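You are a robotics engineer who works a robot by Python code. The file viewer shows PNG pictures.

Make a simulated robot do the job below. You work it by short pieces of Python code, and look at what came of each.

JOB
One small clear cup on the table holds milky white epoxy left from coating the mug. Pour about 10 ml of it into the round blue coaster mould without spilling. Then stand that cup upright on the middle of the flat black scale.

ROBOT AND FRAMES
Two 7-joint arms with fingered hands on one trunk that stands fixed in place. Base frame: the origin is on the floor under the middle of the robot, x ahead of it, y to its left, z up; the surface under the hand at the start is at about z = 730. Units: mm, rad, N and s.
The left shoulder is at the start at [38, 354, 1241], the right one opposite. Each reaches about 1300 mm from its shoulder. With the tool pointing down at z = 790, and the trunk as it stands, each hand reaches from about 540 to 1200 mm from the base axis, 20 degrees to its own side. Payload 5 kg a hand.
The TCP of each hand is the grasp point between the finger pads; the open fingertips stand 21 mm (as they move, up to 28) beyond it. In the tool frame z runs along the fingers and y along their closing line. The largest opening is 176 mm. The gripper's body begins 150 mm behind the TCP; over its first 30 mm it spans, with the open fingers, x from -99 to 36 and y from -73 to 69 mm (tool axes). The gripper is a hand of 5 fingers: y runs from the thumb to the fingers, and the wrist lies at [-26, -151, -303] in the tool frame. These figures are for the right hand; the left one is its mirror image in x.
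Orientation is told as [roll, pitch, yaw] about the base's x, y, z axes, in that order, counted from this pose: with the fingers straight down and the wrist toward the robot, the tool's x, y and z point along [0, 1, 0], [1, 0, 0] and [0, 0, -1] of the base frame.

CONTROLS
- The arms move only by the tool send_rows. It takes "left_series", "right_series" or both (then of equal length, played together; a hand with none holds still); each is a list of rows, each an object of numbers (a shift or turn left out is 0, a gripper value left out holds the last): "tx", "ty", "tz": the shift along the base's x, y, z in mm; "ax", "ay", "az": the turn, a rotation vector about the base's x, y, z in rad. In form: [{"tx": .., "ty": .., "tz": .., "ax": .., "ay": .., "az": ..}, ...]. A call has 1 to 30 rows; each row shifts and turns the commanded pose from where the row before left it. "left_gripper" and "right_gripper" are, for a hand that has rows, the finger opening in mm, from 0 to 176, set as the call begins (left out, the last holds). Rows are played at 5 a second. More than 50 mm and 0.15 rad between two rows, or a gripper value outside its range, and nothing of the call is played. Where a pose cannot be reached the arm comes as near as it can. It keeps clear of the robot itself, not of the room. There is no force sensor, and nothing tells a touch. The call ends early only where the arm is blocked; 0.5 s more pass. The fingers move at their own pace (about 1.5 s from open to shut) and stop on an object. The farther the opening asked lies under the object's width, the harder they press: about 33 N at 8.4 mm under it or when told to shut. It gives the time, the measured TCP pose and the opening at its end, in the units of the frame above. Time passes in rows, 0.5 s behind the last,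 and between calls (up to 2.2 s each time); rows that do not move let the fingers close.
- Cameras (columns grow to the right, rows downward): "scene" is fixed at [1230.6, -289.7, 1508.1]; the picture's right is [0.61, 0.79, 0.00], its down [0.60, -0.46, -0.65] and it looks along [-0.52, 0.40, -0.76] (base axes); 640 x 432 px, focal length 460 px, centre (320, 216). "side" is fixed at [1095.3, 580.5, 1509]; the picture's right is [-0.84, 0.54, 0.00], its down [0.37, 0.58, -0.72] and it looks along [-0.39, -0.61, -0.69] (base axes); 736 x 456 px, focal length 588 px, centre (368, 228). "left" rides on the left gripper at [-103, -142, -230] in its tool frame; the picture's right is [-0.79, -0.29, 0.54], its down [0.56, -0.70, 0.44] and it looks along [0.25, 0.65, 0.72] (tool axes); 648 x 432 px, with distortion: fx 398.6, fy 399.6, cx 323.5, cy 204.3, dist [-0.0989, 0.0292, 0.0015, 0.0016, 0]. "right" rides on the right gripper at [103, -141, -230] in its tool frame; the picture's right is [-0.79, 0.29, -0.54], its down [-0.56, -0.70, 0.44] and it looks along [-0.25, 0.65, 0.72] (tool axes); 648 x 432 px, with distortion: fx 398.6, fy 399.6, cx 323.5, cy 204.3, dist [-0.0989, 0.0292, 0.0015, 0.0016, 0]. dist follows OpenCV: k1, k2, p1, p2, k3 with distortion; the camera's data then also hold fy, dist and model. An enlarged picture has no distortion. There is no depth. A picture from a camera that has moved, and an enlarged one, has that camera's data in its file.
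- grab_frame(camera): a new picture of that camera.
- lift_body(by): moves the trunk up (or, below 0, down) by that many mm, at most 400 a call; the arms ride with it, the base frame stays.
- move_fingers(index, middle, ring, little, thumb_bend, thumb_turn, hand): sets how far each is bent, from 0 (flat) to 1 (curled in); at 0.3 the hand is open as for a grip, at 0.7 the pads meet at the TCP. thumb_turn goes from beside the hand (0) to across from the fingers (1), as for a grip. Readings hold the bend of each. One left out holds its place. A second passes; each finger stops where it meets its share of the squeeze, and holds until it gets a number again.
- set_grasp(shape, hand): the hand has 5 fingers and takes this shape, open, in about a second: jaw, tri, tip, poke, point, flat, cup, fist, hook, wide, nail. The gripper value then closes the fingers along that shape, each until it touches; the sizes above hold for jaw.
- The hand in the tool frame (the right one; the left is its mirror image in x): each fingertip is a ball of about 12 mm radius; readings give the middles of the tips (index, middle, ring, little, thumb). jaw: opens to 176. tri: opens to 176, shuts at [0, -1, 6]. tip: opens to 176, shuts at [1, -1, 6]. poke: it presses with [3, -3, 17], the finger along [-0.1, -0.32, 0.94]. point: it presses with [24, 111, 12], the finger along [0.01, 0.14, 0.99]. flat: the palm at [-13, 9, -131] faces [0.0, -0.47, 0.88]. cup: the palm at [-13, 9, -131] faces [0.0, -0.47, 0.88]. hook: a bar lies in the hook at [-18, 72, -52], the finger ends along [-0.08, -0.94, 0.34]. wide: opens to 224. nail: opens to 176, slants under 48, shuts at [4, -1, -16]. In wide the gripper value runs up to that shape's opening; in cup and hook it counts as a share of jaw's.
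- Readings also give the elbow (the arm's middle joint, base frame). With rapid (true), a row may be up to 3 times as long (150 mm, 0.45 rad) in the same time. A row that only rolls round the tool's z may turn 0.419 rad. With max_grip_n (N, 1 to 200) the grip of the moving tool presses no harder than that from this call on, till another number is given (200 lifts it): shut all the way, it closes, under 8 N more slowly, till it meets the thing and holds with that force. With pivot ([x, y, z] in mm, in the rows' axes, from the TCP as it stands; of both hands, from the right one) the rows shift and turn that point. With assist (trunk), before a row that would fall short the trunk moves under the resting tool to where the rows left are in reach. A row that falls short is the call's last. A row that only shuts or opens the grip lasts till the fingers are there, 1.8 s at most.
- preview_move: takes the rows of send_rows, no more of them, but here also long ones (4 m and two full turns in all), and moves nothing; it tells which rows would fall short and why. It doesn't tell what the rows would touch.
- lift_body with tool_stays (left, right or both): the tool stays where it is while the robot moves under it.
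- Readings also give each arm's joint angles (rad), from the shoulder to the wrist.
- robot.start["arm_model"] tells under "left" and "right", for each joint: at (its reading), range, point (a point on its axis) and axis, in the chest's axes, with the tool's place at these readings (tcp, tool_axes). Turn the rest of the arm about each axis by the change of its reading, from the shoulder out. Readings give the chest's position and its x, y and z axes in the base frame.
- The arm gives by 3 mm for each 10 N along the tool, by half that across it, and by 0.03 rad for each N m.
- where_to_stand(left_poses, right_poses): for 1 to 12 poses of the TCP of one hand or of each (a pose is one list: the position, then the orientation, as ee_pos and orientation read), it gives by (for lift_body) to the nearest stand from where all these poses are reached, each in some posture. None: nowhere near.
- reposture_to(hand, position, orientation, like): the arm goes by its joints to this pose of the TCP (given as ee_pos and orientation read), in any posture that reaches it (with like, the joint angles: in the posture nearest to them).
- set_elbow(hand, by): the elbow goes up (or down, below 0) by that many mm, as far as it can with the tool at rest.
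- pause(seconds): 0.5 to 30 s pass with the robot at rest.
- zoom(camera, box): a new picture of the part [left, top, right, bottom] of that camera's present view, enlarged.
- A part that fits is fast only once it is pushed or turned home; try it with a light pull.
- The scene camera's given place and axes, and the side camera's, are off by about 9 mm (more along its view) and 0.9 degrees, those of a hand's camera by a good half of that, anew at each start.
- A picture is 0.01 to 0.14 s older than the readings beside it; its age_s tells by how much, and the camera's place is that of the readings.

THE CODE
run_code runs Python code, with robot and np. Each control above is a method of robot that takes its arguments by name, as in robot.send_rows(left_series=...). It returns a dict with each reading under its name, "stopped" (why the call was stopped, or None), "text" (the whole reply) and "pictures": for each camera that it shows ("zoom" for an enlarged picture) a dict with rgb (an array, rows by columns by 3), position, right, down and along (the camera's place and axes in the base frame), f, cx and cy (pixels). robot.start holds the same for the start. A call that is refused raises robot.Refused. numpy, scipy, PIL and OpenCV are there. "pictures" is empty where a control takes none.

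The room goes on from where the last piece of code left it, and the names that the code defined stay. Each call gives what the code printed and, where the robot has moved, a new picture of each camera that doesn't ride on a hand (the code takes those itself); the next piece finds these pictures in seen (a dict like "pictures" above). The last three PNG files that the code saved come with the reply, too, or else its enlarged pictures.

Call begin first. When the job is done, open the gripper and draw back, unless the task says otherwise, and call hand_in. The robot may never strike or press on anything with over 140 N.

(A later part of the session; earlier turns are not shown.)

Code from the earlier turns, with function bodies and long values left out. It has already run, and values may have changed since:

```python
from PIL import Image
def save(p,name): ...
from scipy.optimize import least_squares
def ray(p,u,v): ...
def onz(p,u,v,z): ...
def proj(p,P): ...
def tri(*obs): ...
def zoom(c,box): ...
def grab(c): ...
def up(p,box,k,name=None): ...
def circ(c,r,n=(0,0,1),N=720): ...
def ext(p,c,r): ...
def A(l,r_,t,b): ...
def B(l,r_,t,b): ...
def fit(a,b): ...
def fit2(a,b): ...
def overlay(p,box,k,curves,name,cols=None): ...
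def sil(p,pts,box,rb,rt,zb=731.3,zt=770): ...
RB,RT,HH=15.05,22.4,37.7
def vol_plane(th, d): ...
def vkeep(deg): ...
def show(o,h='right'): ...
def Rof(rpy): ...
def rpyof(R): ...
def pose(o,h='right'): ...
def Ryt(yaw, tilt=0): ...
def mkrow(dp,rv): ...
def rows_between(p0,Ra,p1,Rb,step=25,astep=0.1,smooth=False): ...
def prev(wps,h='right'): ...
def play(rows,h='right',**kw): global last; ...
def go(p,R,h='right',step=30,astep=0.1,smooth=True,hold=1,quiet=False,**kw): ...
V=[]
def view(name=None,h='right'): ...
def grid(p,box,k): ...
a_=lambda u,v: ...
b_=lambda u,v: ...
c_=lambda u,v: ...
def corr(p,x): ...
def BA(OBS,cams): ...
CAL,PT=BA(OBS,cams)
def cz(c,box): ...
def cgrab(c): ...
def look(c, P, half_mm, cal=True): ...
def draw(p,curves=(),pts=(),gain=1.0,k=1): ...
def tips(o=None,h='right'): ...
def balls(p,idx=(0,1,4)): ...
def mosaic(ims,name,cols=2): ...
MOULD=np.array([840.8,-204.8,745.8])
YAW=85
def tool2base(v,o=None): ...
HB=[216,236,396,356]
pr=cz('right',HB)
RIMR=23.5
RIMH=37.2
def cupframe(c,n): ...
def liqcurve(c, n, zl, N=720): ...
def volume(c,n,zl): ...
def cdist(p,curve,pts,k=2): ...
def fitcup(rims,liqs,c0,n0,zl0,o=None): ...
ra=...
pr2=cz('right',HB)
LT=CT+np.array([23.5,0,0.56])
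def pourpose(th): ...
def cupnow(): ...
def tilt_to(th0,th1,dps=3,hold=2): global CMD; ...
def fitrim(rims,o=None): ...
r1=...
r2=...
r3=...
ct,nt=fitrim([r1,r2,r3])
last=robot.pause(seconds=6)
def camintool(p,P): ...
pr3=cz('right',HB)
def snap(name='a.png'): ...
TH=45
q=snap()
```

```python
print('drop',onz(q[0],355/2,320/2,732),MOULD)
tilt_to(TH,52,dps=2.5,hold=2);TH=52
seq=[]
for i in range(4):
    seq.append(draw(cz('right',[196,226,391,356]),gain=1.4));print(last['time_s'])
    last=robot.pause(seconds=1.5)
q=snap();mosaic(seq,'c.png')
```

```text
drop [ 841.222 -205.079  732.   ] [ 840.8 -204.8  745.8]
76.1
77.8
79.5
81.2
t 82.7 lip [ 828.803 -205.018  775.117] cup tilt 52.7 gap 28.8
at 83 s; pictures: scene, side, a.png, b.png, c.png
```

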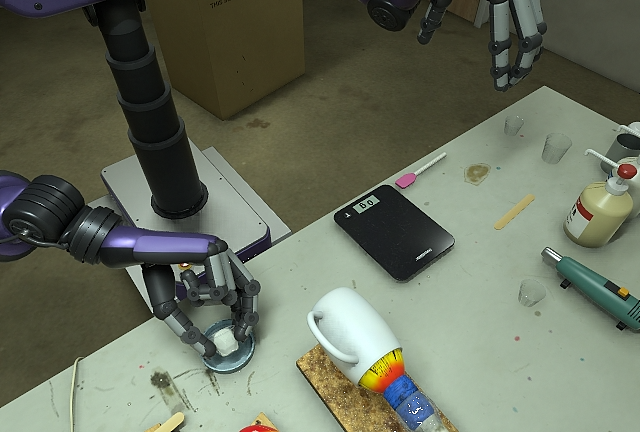

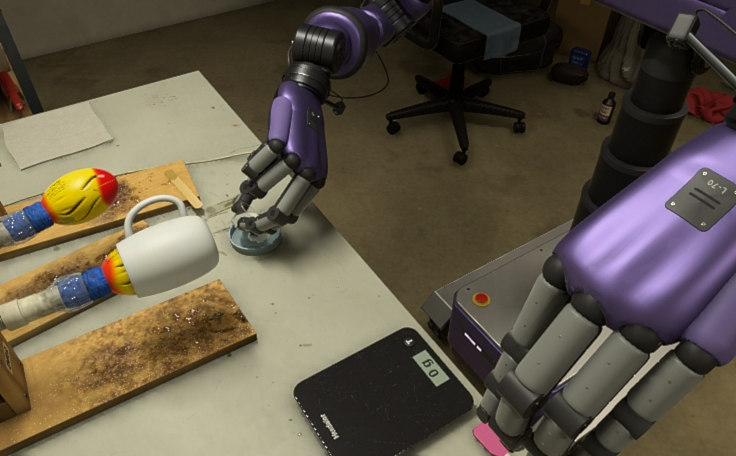

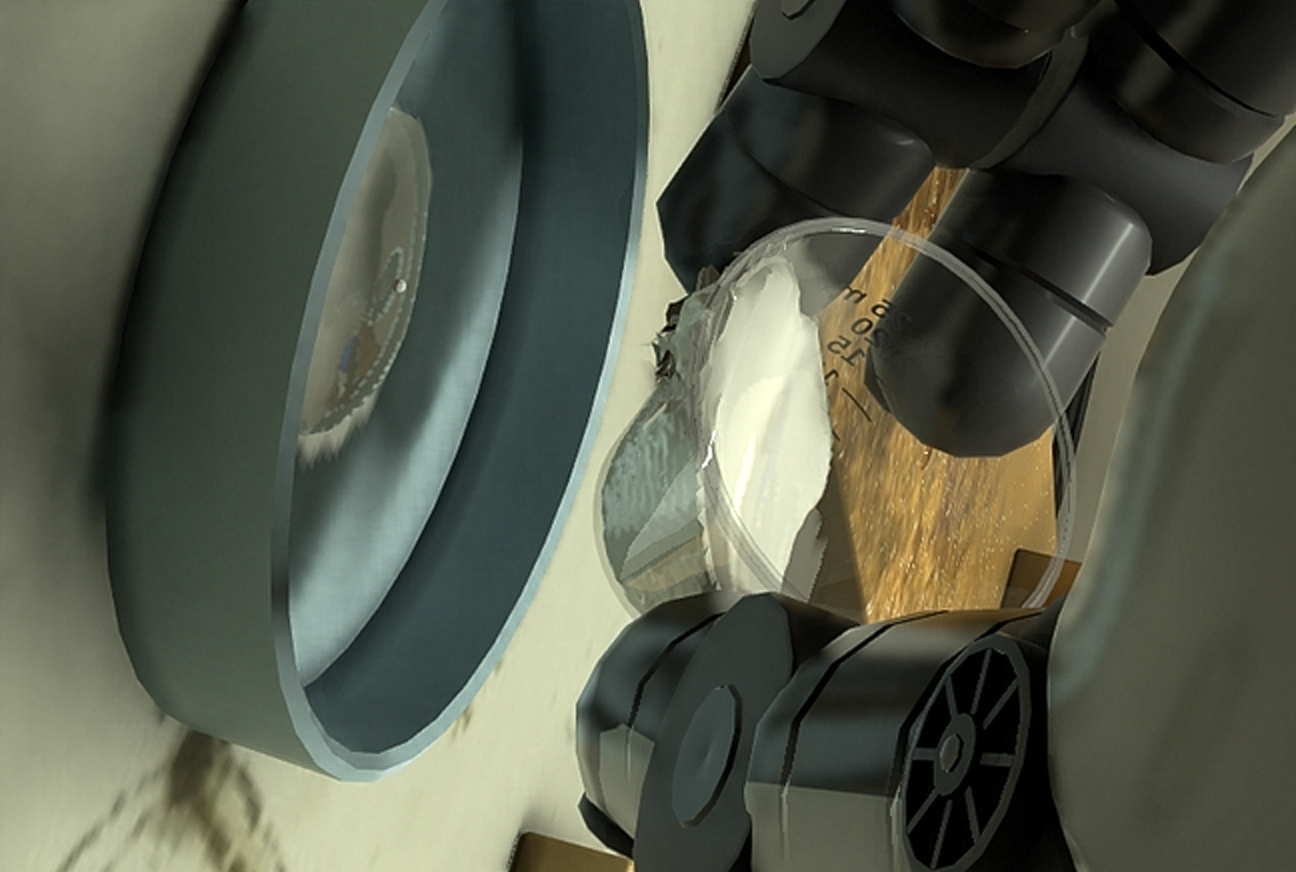

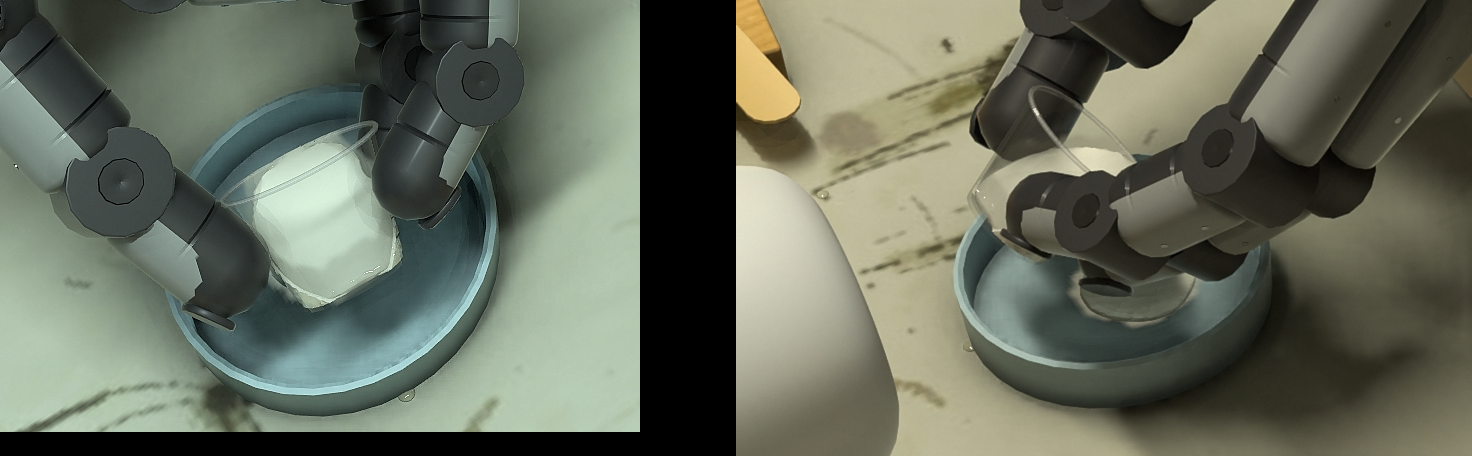

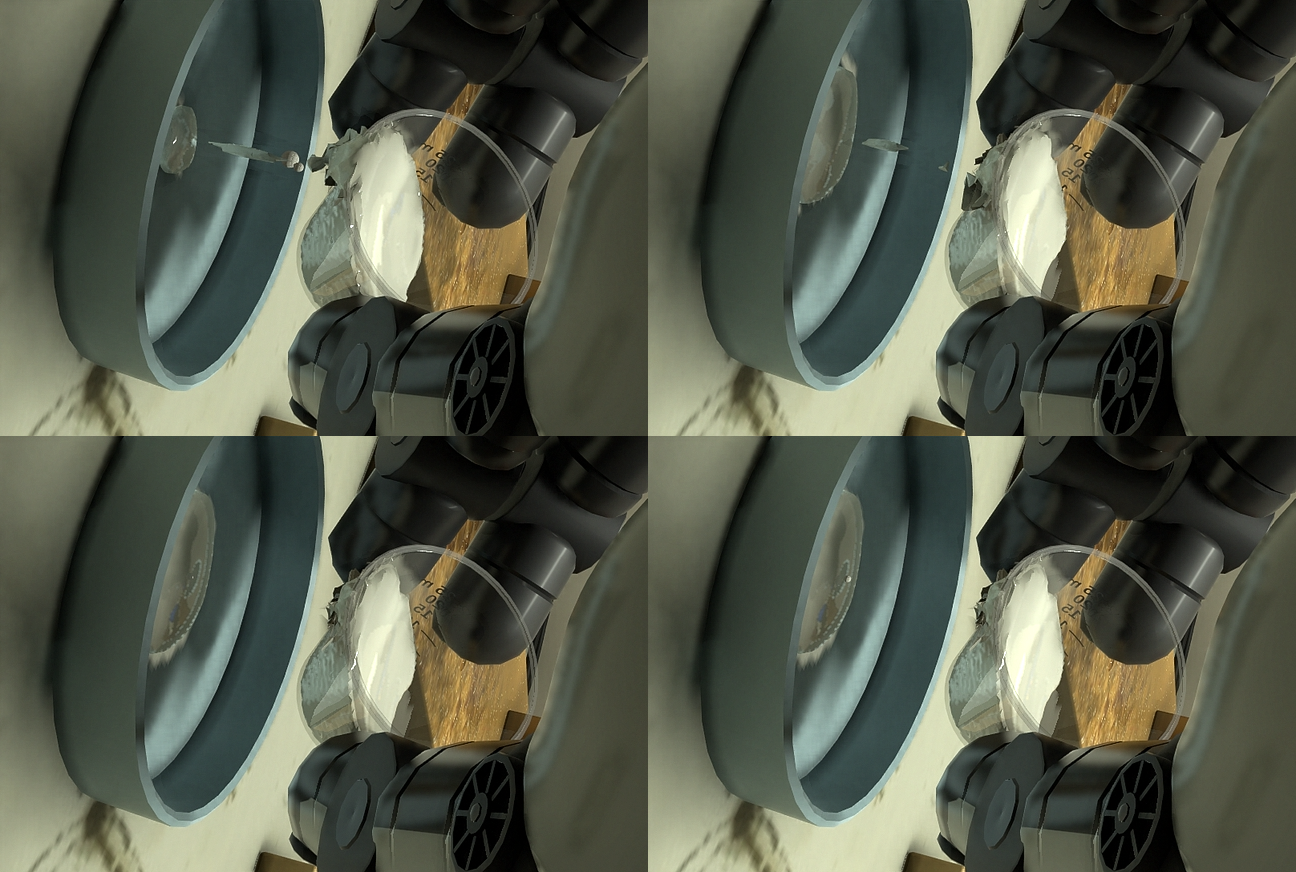

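```python
def camM(p): return np.array([p['right'],p['down'],p['along']]).T
def rim_cam(p,pts,k=2):
    c0,n0=p['position']+camM(p)@np.array([7,64,280.]),camM(p)@np.array([.54,-.44,-.72])
    n0,a,b=cupframe(c0,n0)
    def un(x):
        n=n0+x[3]*a+x[4]*b;return x[:3],n/np.linalg.norm(n)
    s=least_squares(lambda x:cdist(p,circ(un(x)[0],RIMR,un(x)[1]),pts,k),np.r_[c0,0,0],x_scale=[1,1,1,.03,.03]);c,n=un(s.x)
    return camM(p).T@(c-p['position']),camM(p).T@n
CC,NC=rim_cam(r1[0],r1[1]);print(CC,NC,rim_cam(pr,ra))
def cup_in(p): return p['position']+camM(p)@CC,camM(p)@NC
def wallhit(p,pts,k=2,far=True):
    c,n=cup_in(p);f=c-RIMH*n;out=[]
    for u,v in pts:
        o_,d=ray(p,u/k,v/k);t=np.arange(230,350,0.02);P=o_+np.outer(t,d)-f;h=P@n
        rr=np.linalg.norm(P-np.outer(h,n),axis=1);ins=(rr<RB+(RT-RB)*h/HH)&(h>0)&(h<HH+3)
        i=np.where(ins)[0]
        if len(i)==0: out.append(np.nan);continue
        out.append(volume(c,n,(P[i[-1 if far else 0]]+f)[2]))
    return np.round(out,1),round(float(np.degrees(np.arccos(n[2]))),1)
print('37deg',wallhit(r1[0],[(850,335),(880,400),(887,470),(882,540),(865,600)]))
# 46 deg view: same camera intrinsics, rotate the pose
p46=dict(r1[0]);Rr=Ryt(YAW,44.9)@Ryt(YAW,35.9).T
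for k_ in('right','down','along'): p46[k_]=Rr@r1[0][k_]
print('46deg',wallhit(p46,[(850,335),(866,420),(867,490),(855,580)]))
print('now',wallhit(q[0],[(800,295),(812,325),(828,410),(830,470),(818,505),(790,570)]))
c,n=cup_in(q[0])
def level_for(c,n,V):
    from scipy.optimize import brentq
    return brentq(lambda z:volume(c,n,z)-V,c[2]-60,c[2]+10)
Image.fromarray(draw(q[0],[liqcurve(c,n,level_for(c,n,V_)) for V_ in (16,14,12,8.6)],gain=1.4,k=2)).save('a.png')
c,n=cup_in(r1[0]);Image.fromarray(draw(r1[0],[liqcurve(c,n,level_for(c,n,V_)) for V_ in (18.6,)],gain=1.4,k=2)).save('b.png')
```

```text
[  4.14   59.213 267.301] [ 0.553 -0.471 -0.687] (array([  4.578,  59.272, 269.504]), array([ 0.545, -0.502, -0.672]))
37deg (array([19.5, 21.6, 21.7, 21.5, 21. ]), 36.0)
46deg (array([20.2, 21.6, 22.3, 23. ]), 45.0)
now (array([13.2, 14.3, 16.8, 18.1, 16.6, 15.1]), 52.0)
at 83 s; pictures: a.png, b.png
```

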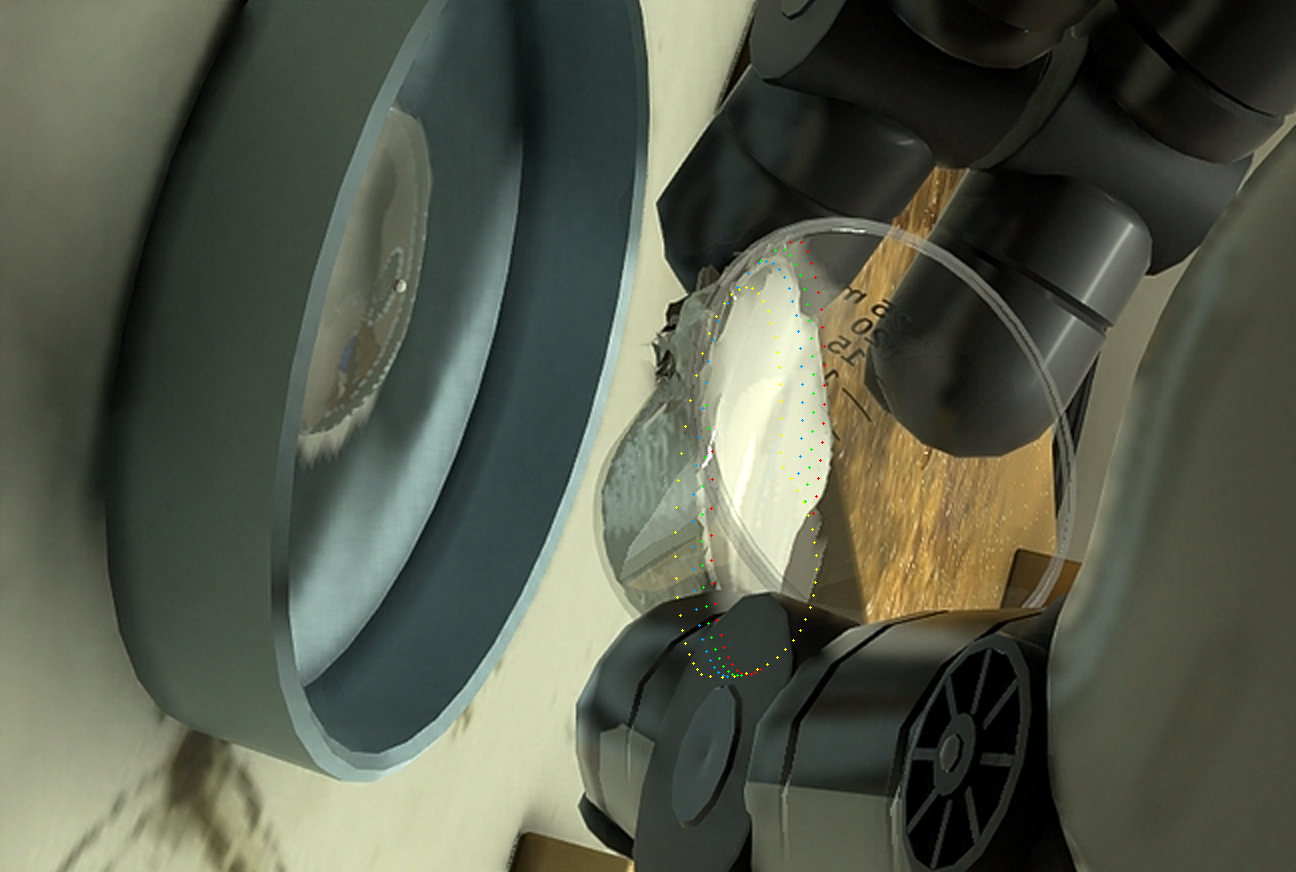

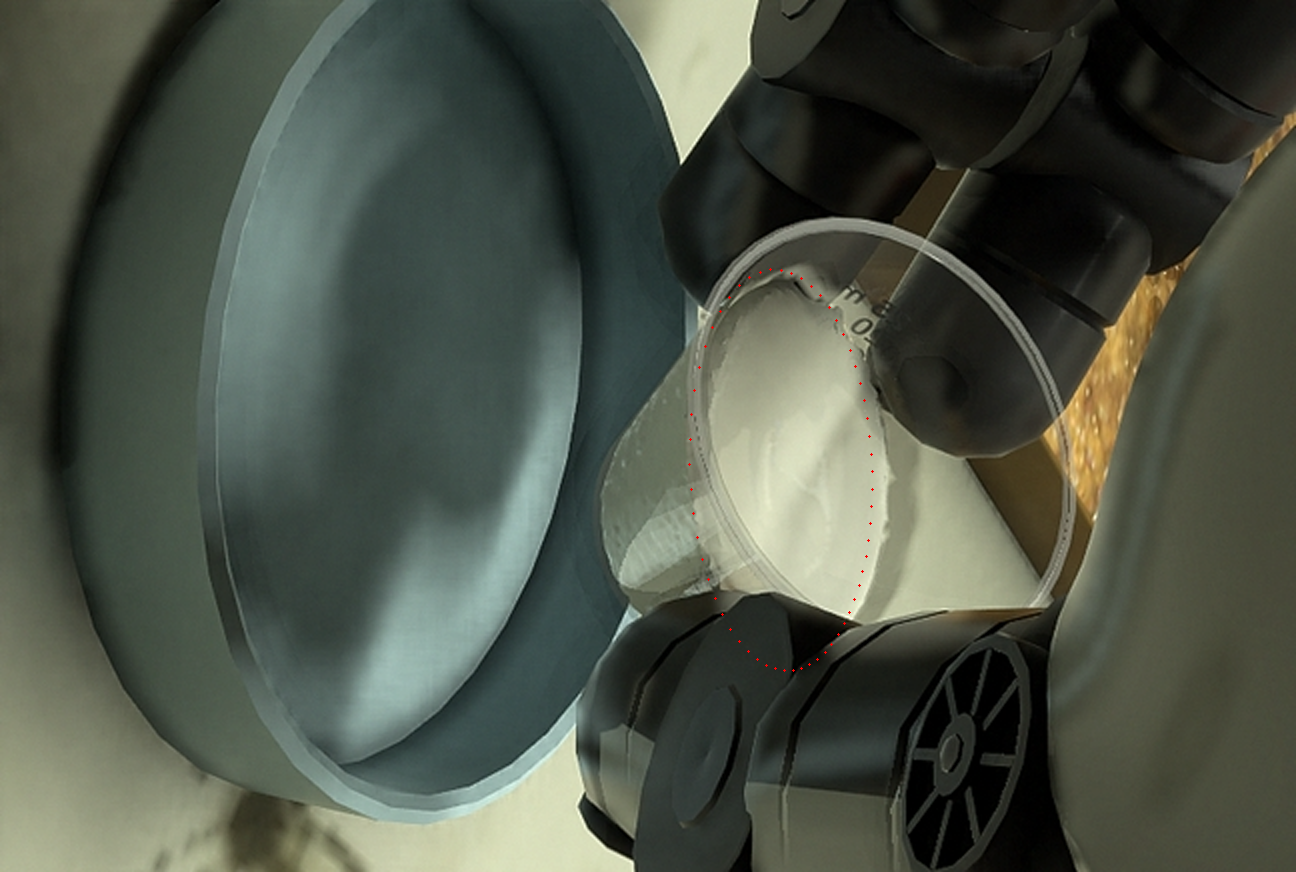

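```python
tilt_to(TH,56,dps=2.5,hold=2);TH=56
seq=[]
for i in range(3):
    seq.append(draw(cz('right',[196,226,391,356]),gain=1.4));print(last['time_s'])
    last=robot.pause(seconds=2)
q56=snap();seq.append(draw(q56[0],gain=1.4));mosaic(seq,'c.png')
tilt_to(TH,30,dps=6,hold=10);TH=30
q=snap()
```

```text
84.8
87.0
89.2
t 91.2 lip [ 828.912 -203.098  773.473] cup tilt 57.1 gap 28.8
t 97.8 lip [ 829.222 -203.234  785.807] cup tilt 31.0 gap 28.8
at 98 s; pictures: scene, side, c.png, a.png, b.png
```

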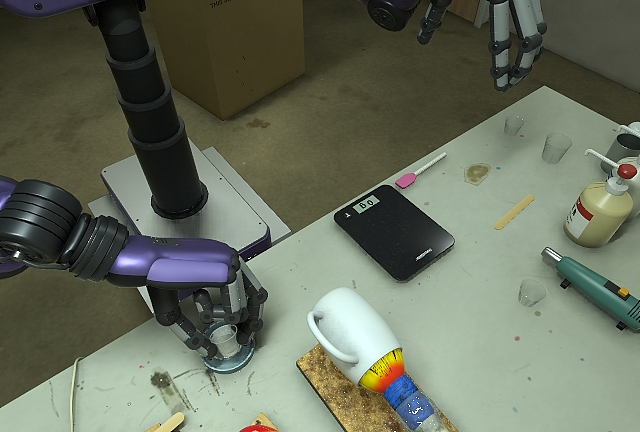

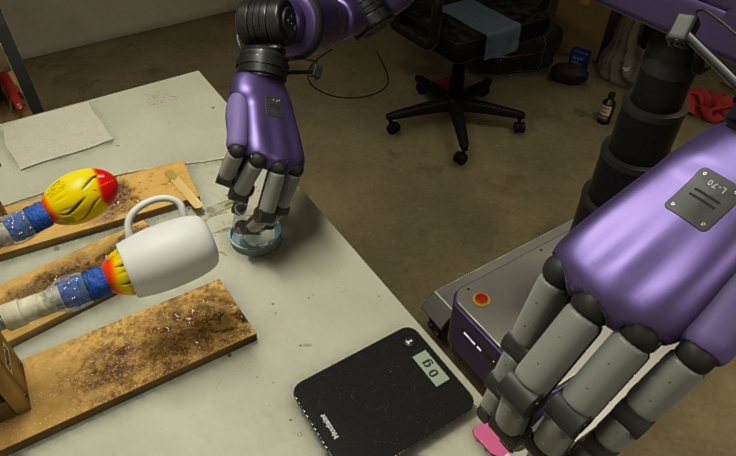

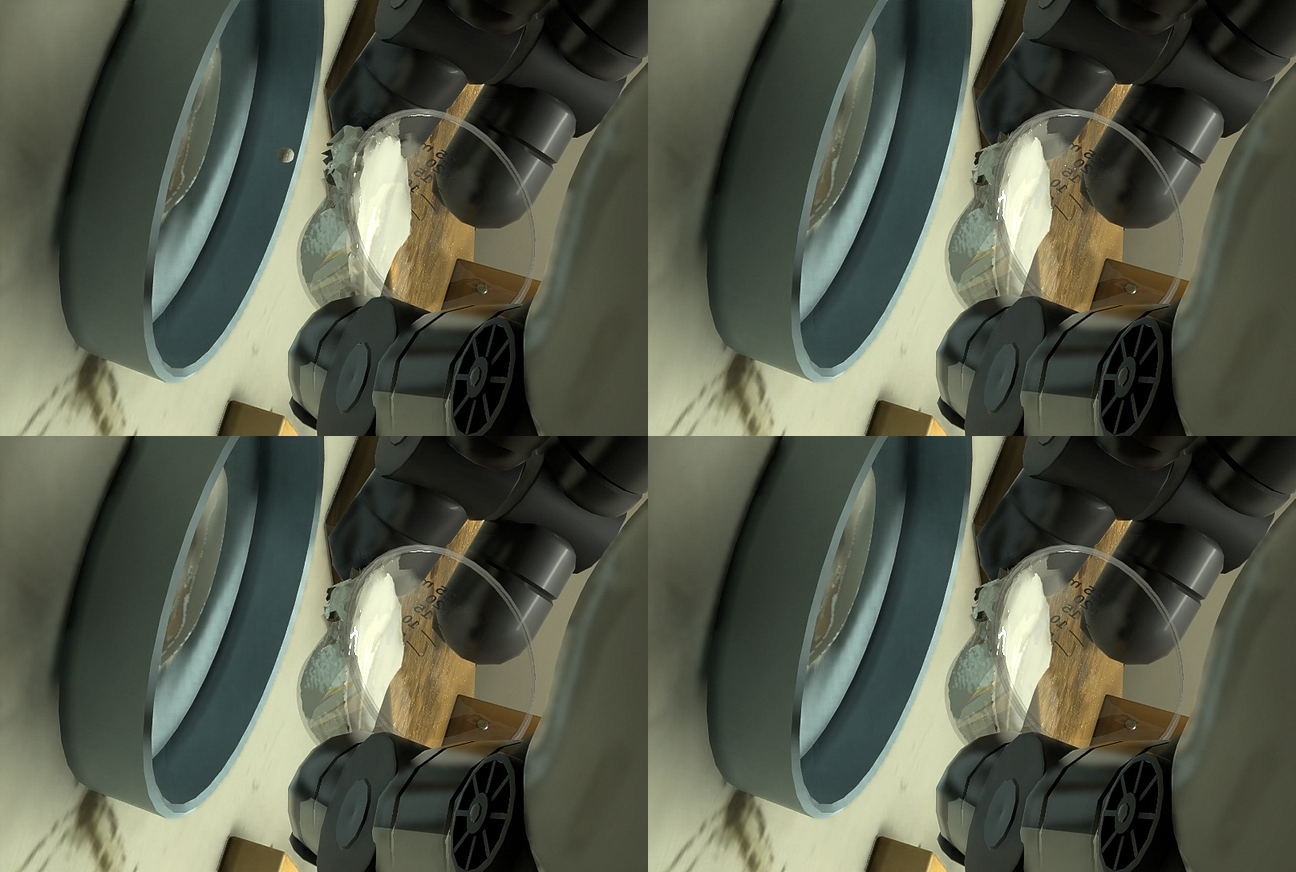

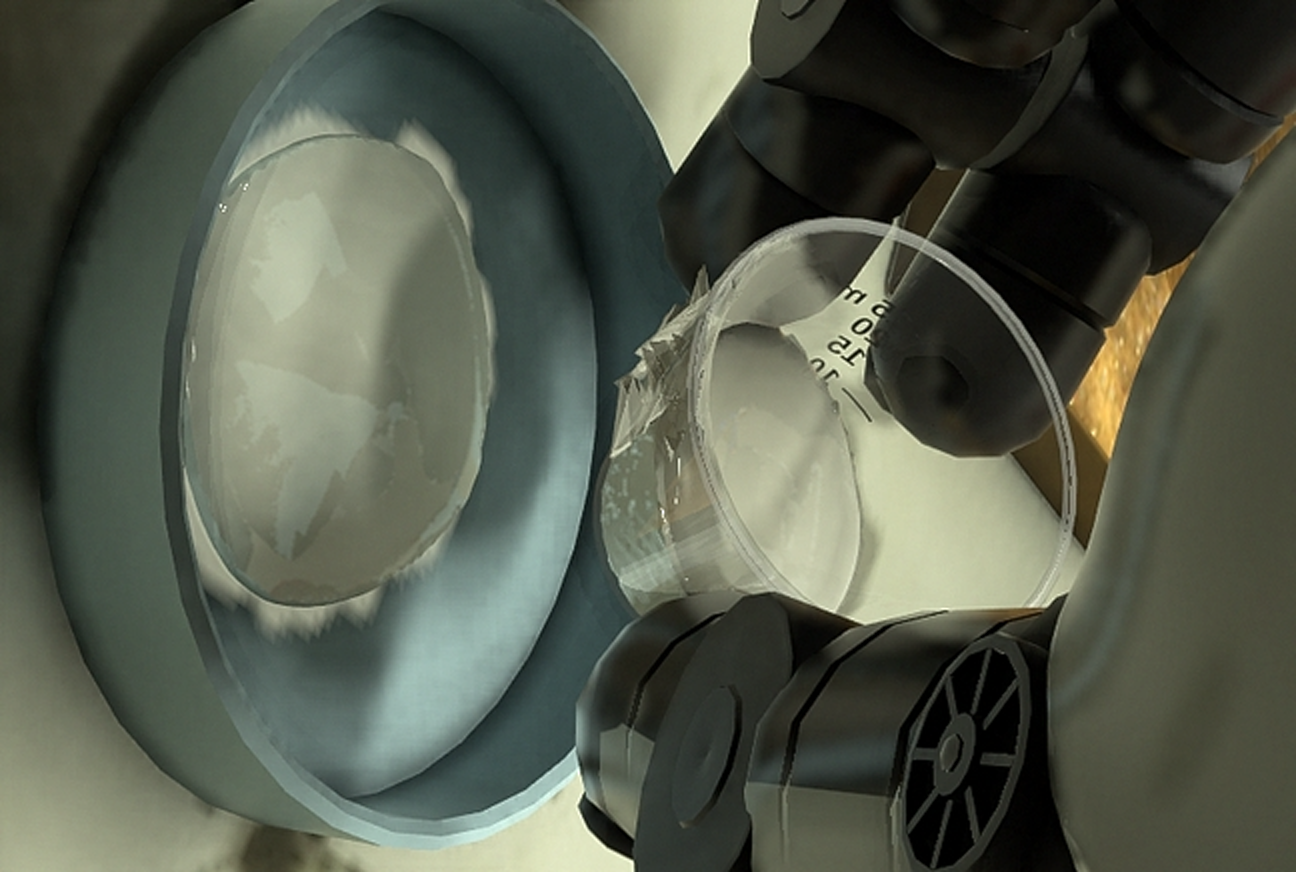

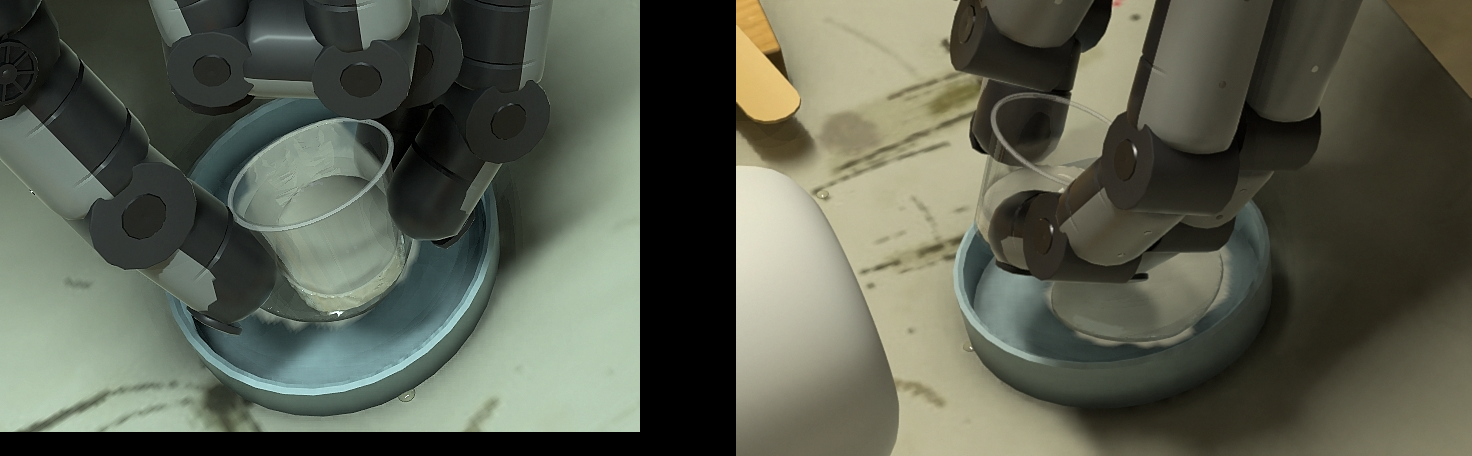

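```python
print('30deg',wallhit(q[0],[(800,345),(830,390),(852,450),(860,520),(850,590)]))
UP=np.array([834,-207,792.])
go(UP,Ryt(YAW,0),step=4,astep=0.04,hold=5)
last=robot.pause(seconds=6)
pu=cz('right',HB);ps=look('scene',tool2base([0,0,10]),45)
c,n=cup_in(pu)
Image.fromarray(draw(pu,gain=1.6,k=2)).save('a.png');Image.fromarray(draw(ps,gain=1.4,k=2)).save('b.png')
```

```text
30deg (array([12.1, 12.6, 13.4, 13.9, 14. ]), 30.3)
t 102.9 pos [ 832.9 -204.6  790.9] err [-1.1  2.4 -1.1] rot err deg [-0.01  -0.114 -0.145] gap 28.8
at 109 s; pictures: scene, side, a.png, b.png
```

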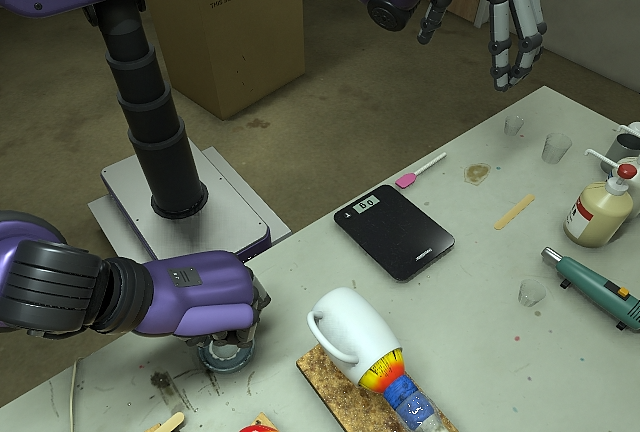

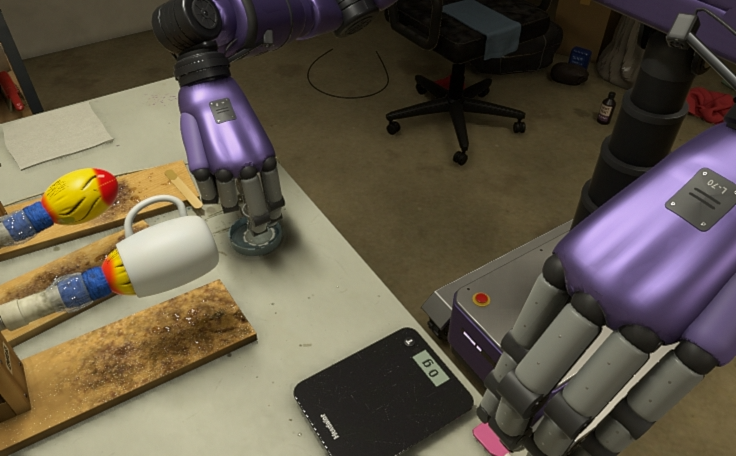

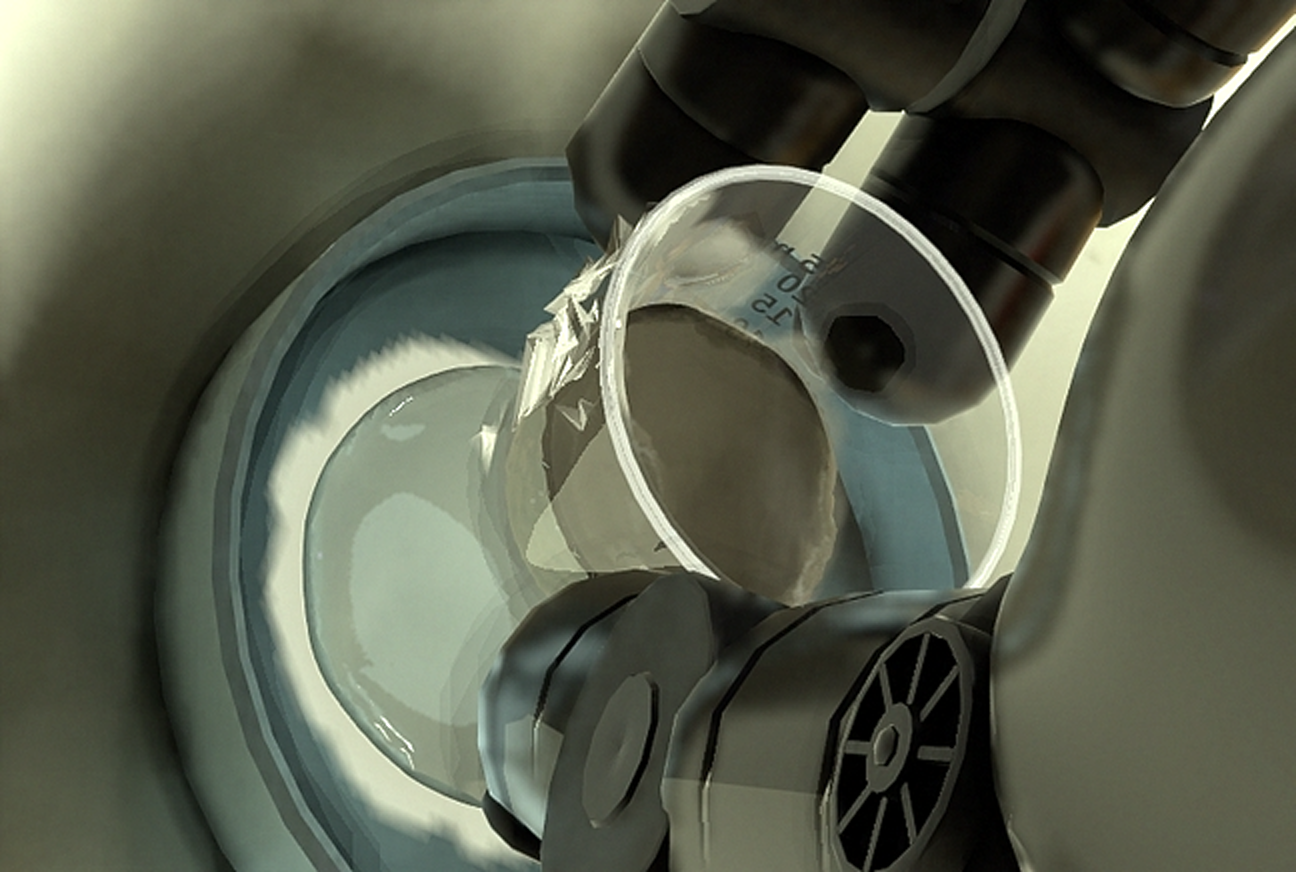

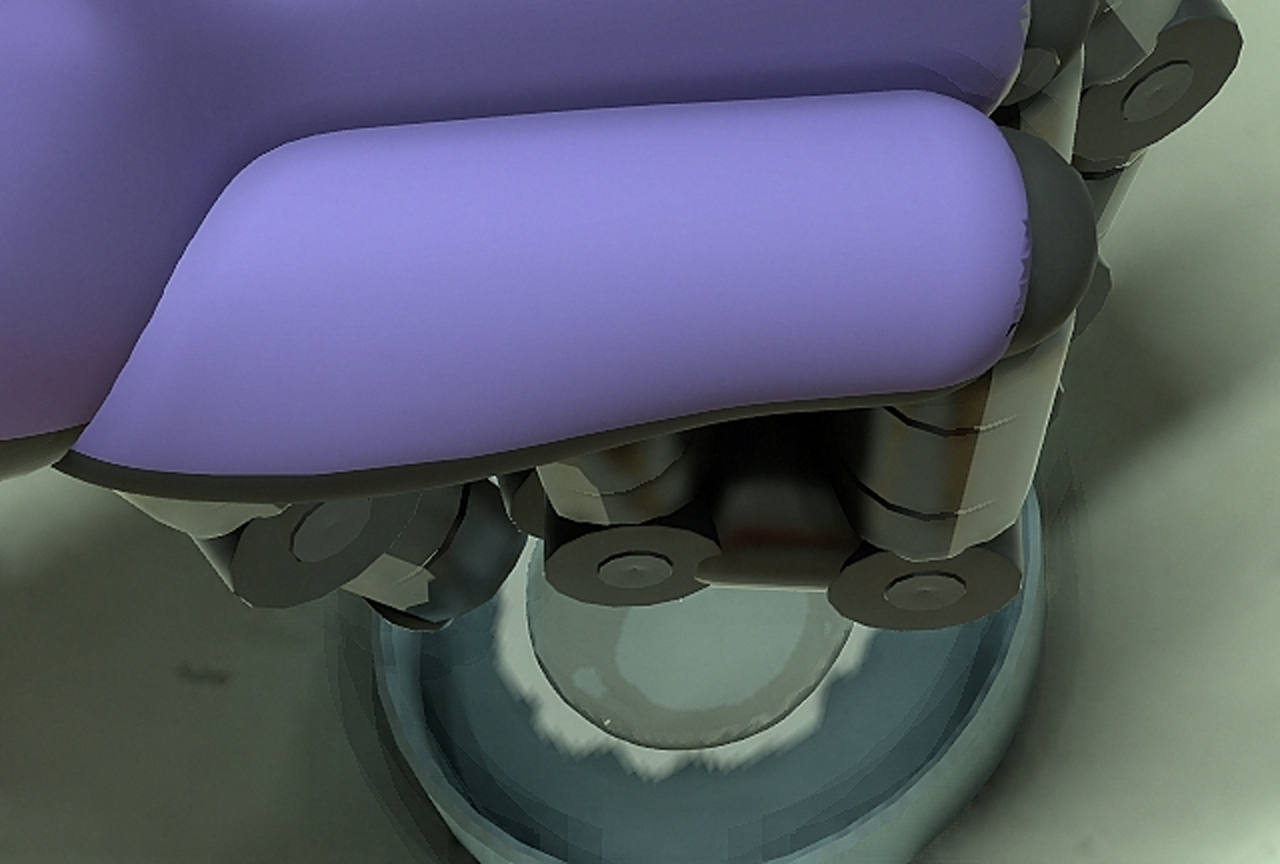

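```python
print('far',wallhit(pu,[(660,304),(720,318),(770,345),(810,395),(833,460),(835,530),(820,580)]))
print('near',wallhit(pu,[(545,430),(548,490),(565,545)],far=False))
print('base far',wallhit(pr,[(720,273),(780,292),(830,335),(870,400),(887,470),(880,540),(850,595)]),'near',wallhit(pr,[(575,400),(572,440),(590,510),(620,565)],far=False))
c,n=cup_in(pu)
Image.fromarray(draw(pu,[liqcurve(c,n,level_for(c,n,V_)) for V_ in (12,10,8.6)],gain=1.6,k=2)).save('a.png')
P=np.array([onz(ps,u/2,v/2,734) for u,v in [(528,600),(545,680),(600,730),(680,749),(760,730),(820,685),(852,628)]])
def fitc(P):
    s=least_squares(lambda x:np.linalg.norm(P[:,:2]-x[:2],axis=1)-x[2],[*P[:,:2].mean(0),25]);return s.x,s.fun
print(fitc(P))
P=np.array([onz(pu,u/2,v/2,734) for u,v in [(510,366),(440,375),(370,415),(320,475),(305,540),(315,640),(350,715),(410,775),(475,803)]]);print(fitc(P))
pd=look('side',MOULD+[0,0,20],50);Image.fromarray(draw(pd,gain=1.5,k=2)).save('b.png')
```

```text
far (array([11.8, 11.6, 12.3, 12.3, 12. , 11.8, 11.6]), 2.6)
near (array([14.9, 14.5, 14. ]), 2.6)
base far (array([18.7, 19.5, 19.5, 19.6, 19.5, 19.1, 18.1]), 2.3) near (array([25.1, 23.6, 23.6, 23.3]), 2.3)
(array([ 834.769, -204.906,   24.891]), array([ 0.099,  0.05 , -0.258, -0.059,  0.202,  0.245, -0.279]))
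(array([ 835.304, -205.909,   24.785]), array([ 0.421, -0.355, -0.465,  0.354,  0.127, -0.008,  0.046,  0.01 , -0.131]))
at 109 s; pictures: a.png, b.png
```

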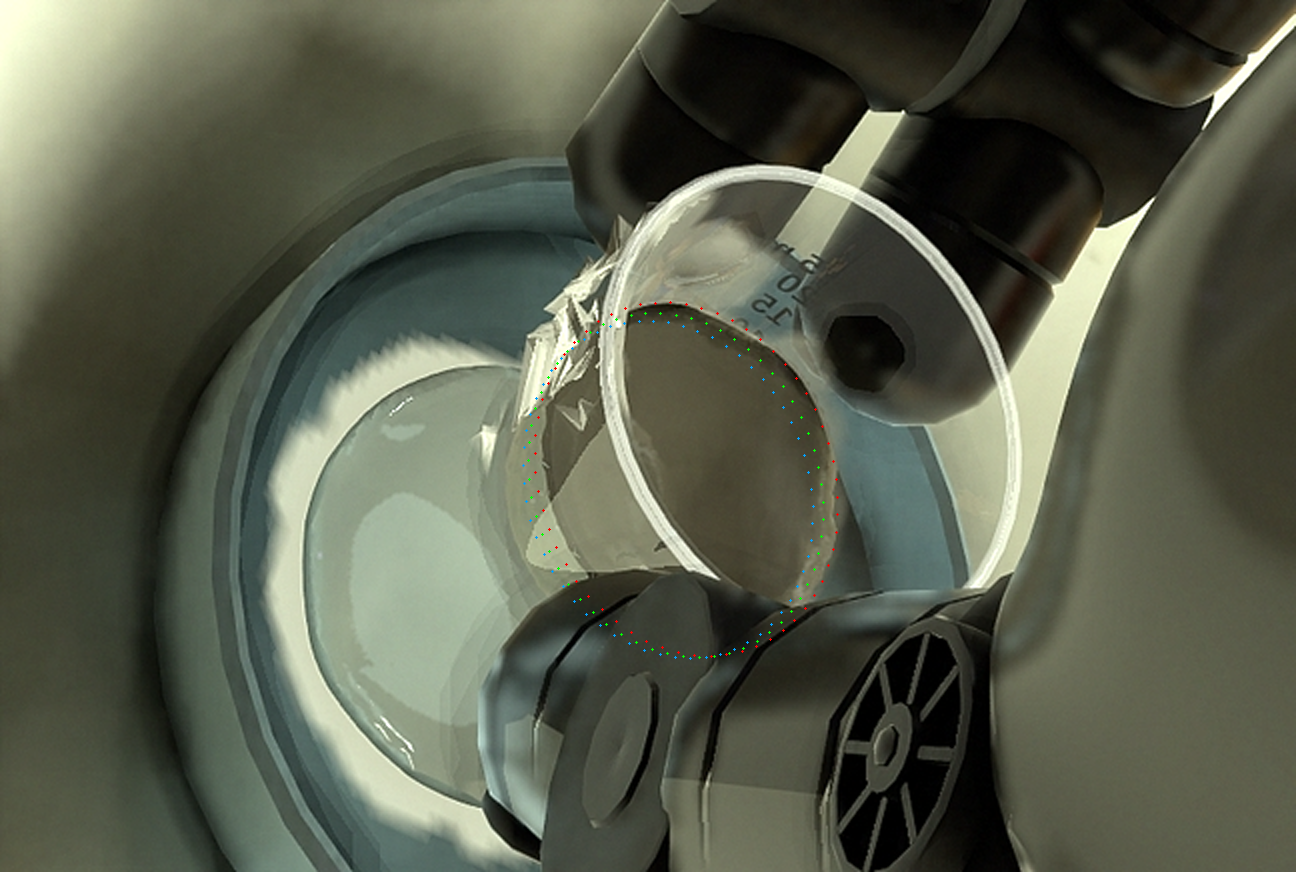

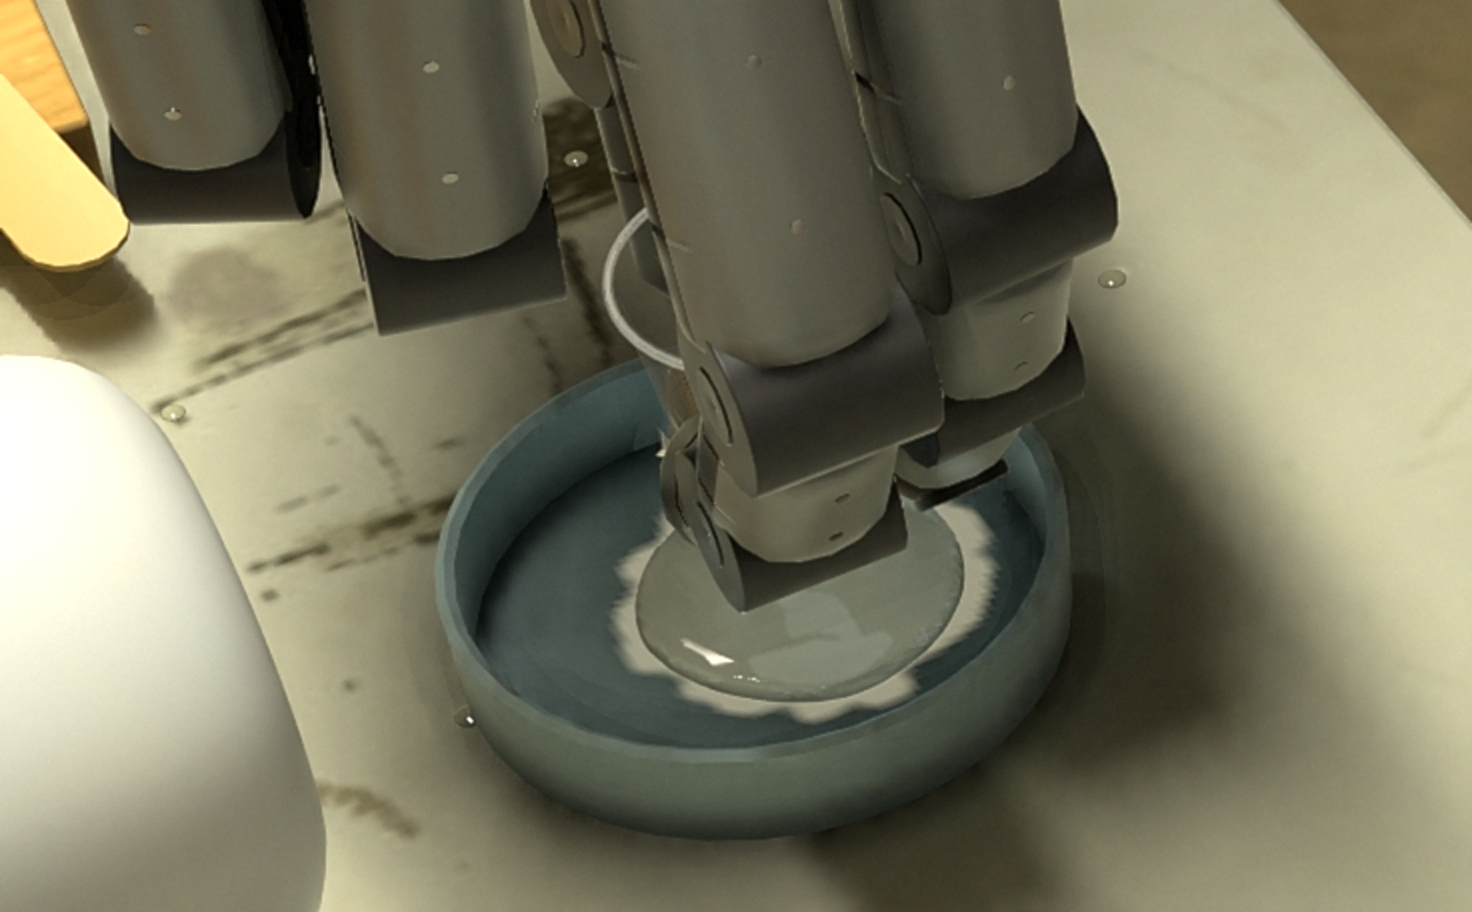

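```python
p,R=pourpose(30);go(p,R,step=4,astep=0.04,hold=1);TH=30
tilt_to(TH,52,dps=6,hold=2);TH=52
tilt_to(TH,60.5,dps=2.5,hold=2);TH=60.5
seq=[]
for i in range(3):
    seq.append(draw(cz('right',[196,226,391,356]),gain=1.4));print(last['time_s'])
    last=robot.pause(seconds=2)
q60=snap();seq.append(draw(q60[0],gain=1.4));mosaic(seq,'c.png')
tilt_to(TH,30,dps=6,hold=10);TH=30
q=snap()
```

```text
t 113.3 pos [ 853.5 -208.7  789.7] err [-2.061  0.755 -0.797] rot err deg [ 0.076  0.2   -0.259] gap 28.8
121.7
123.9
125.9
t 127.9 lip [ 830.678 -204.475  772.833] cup tilt 60.8 gap 28.8
t 135.4 lip [ 831.215 -203.955  786.324] cup tilt 31.0 gap 28.8
at 136 s; pictures: scene, side, c.png, a.png, b.png
```

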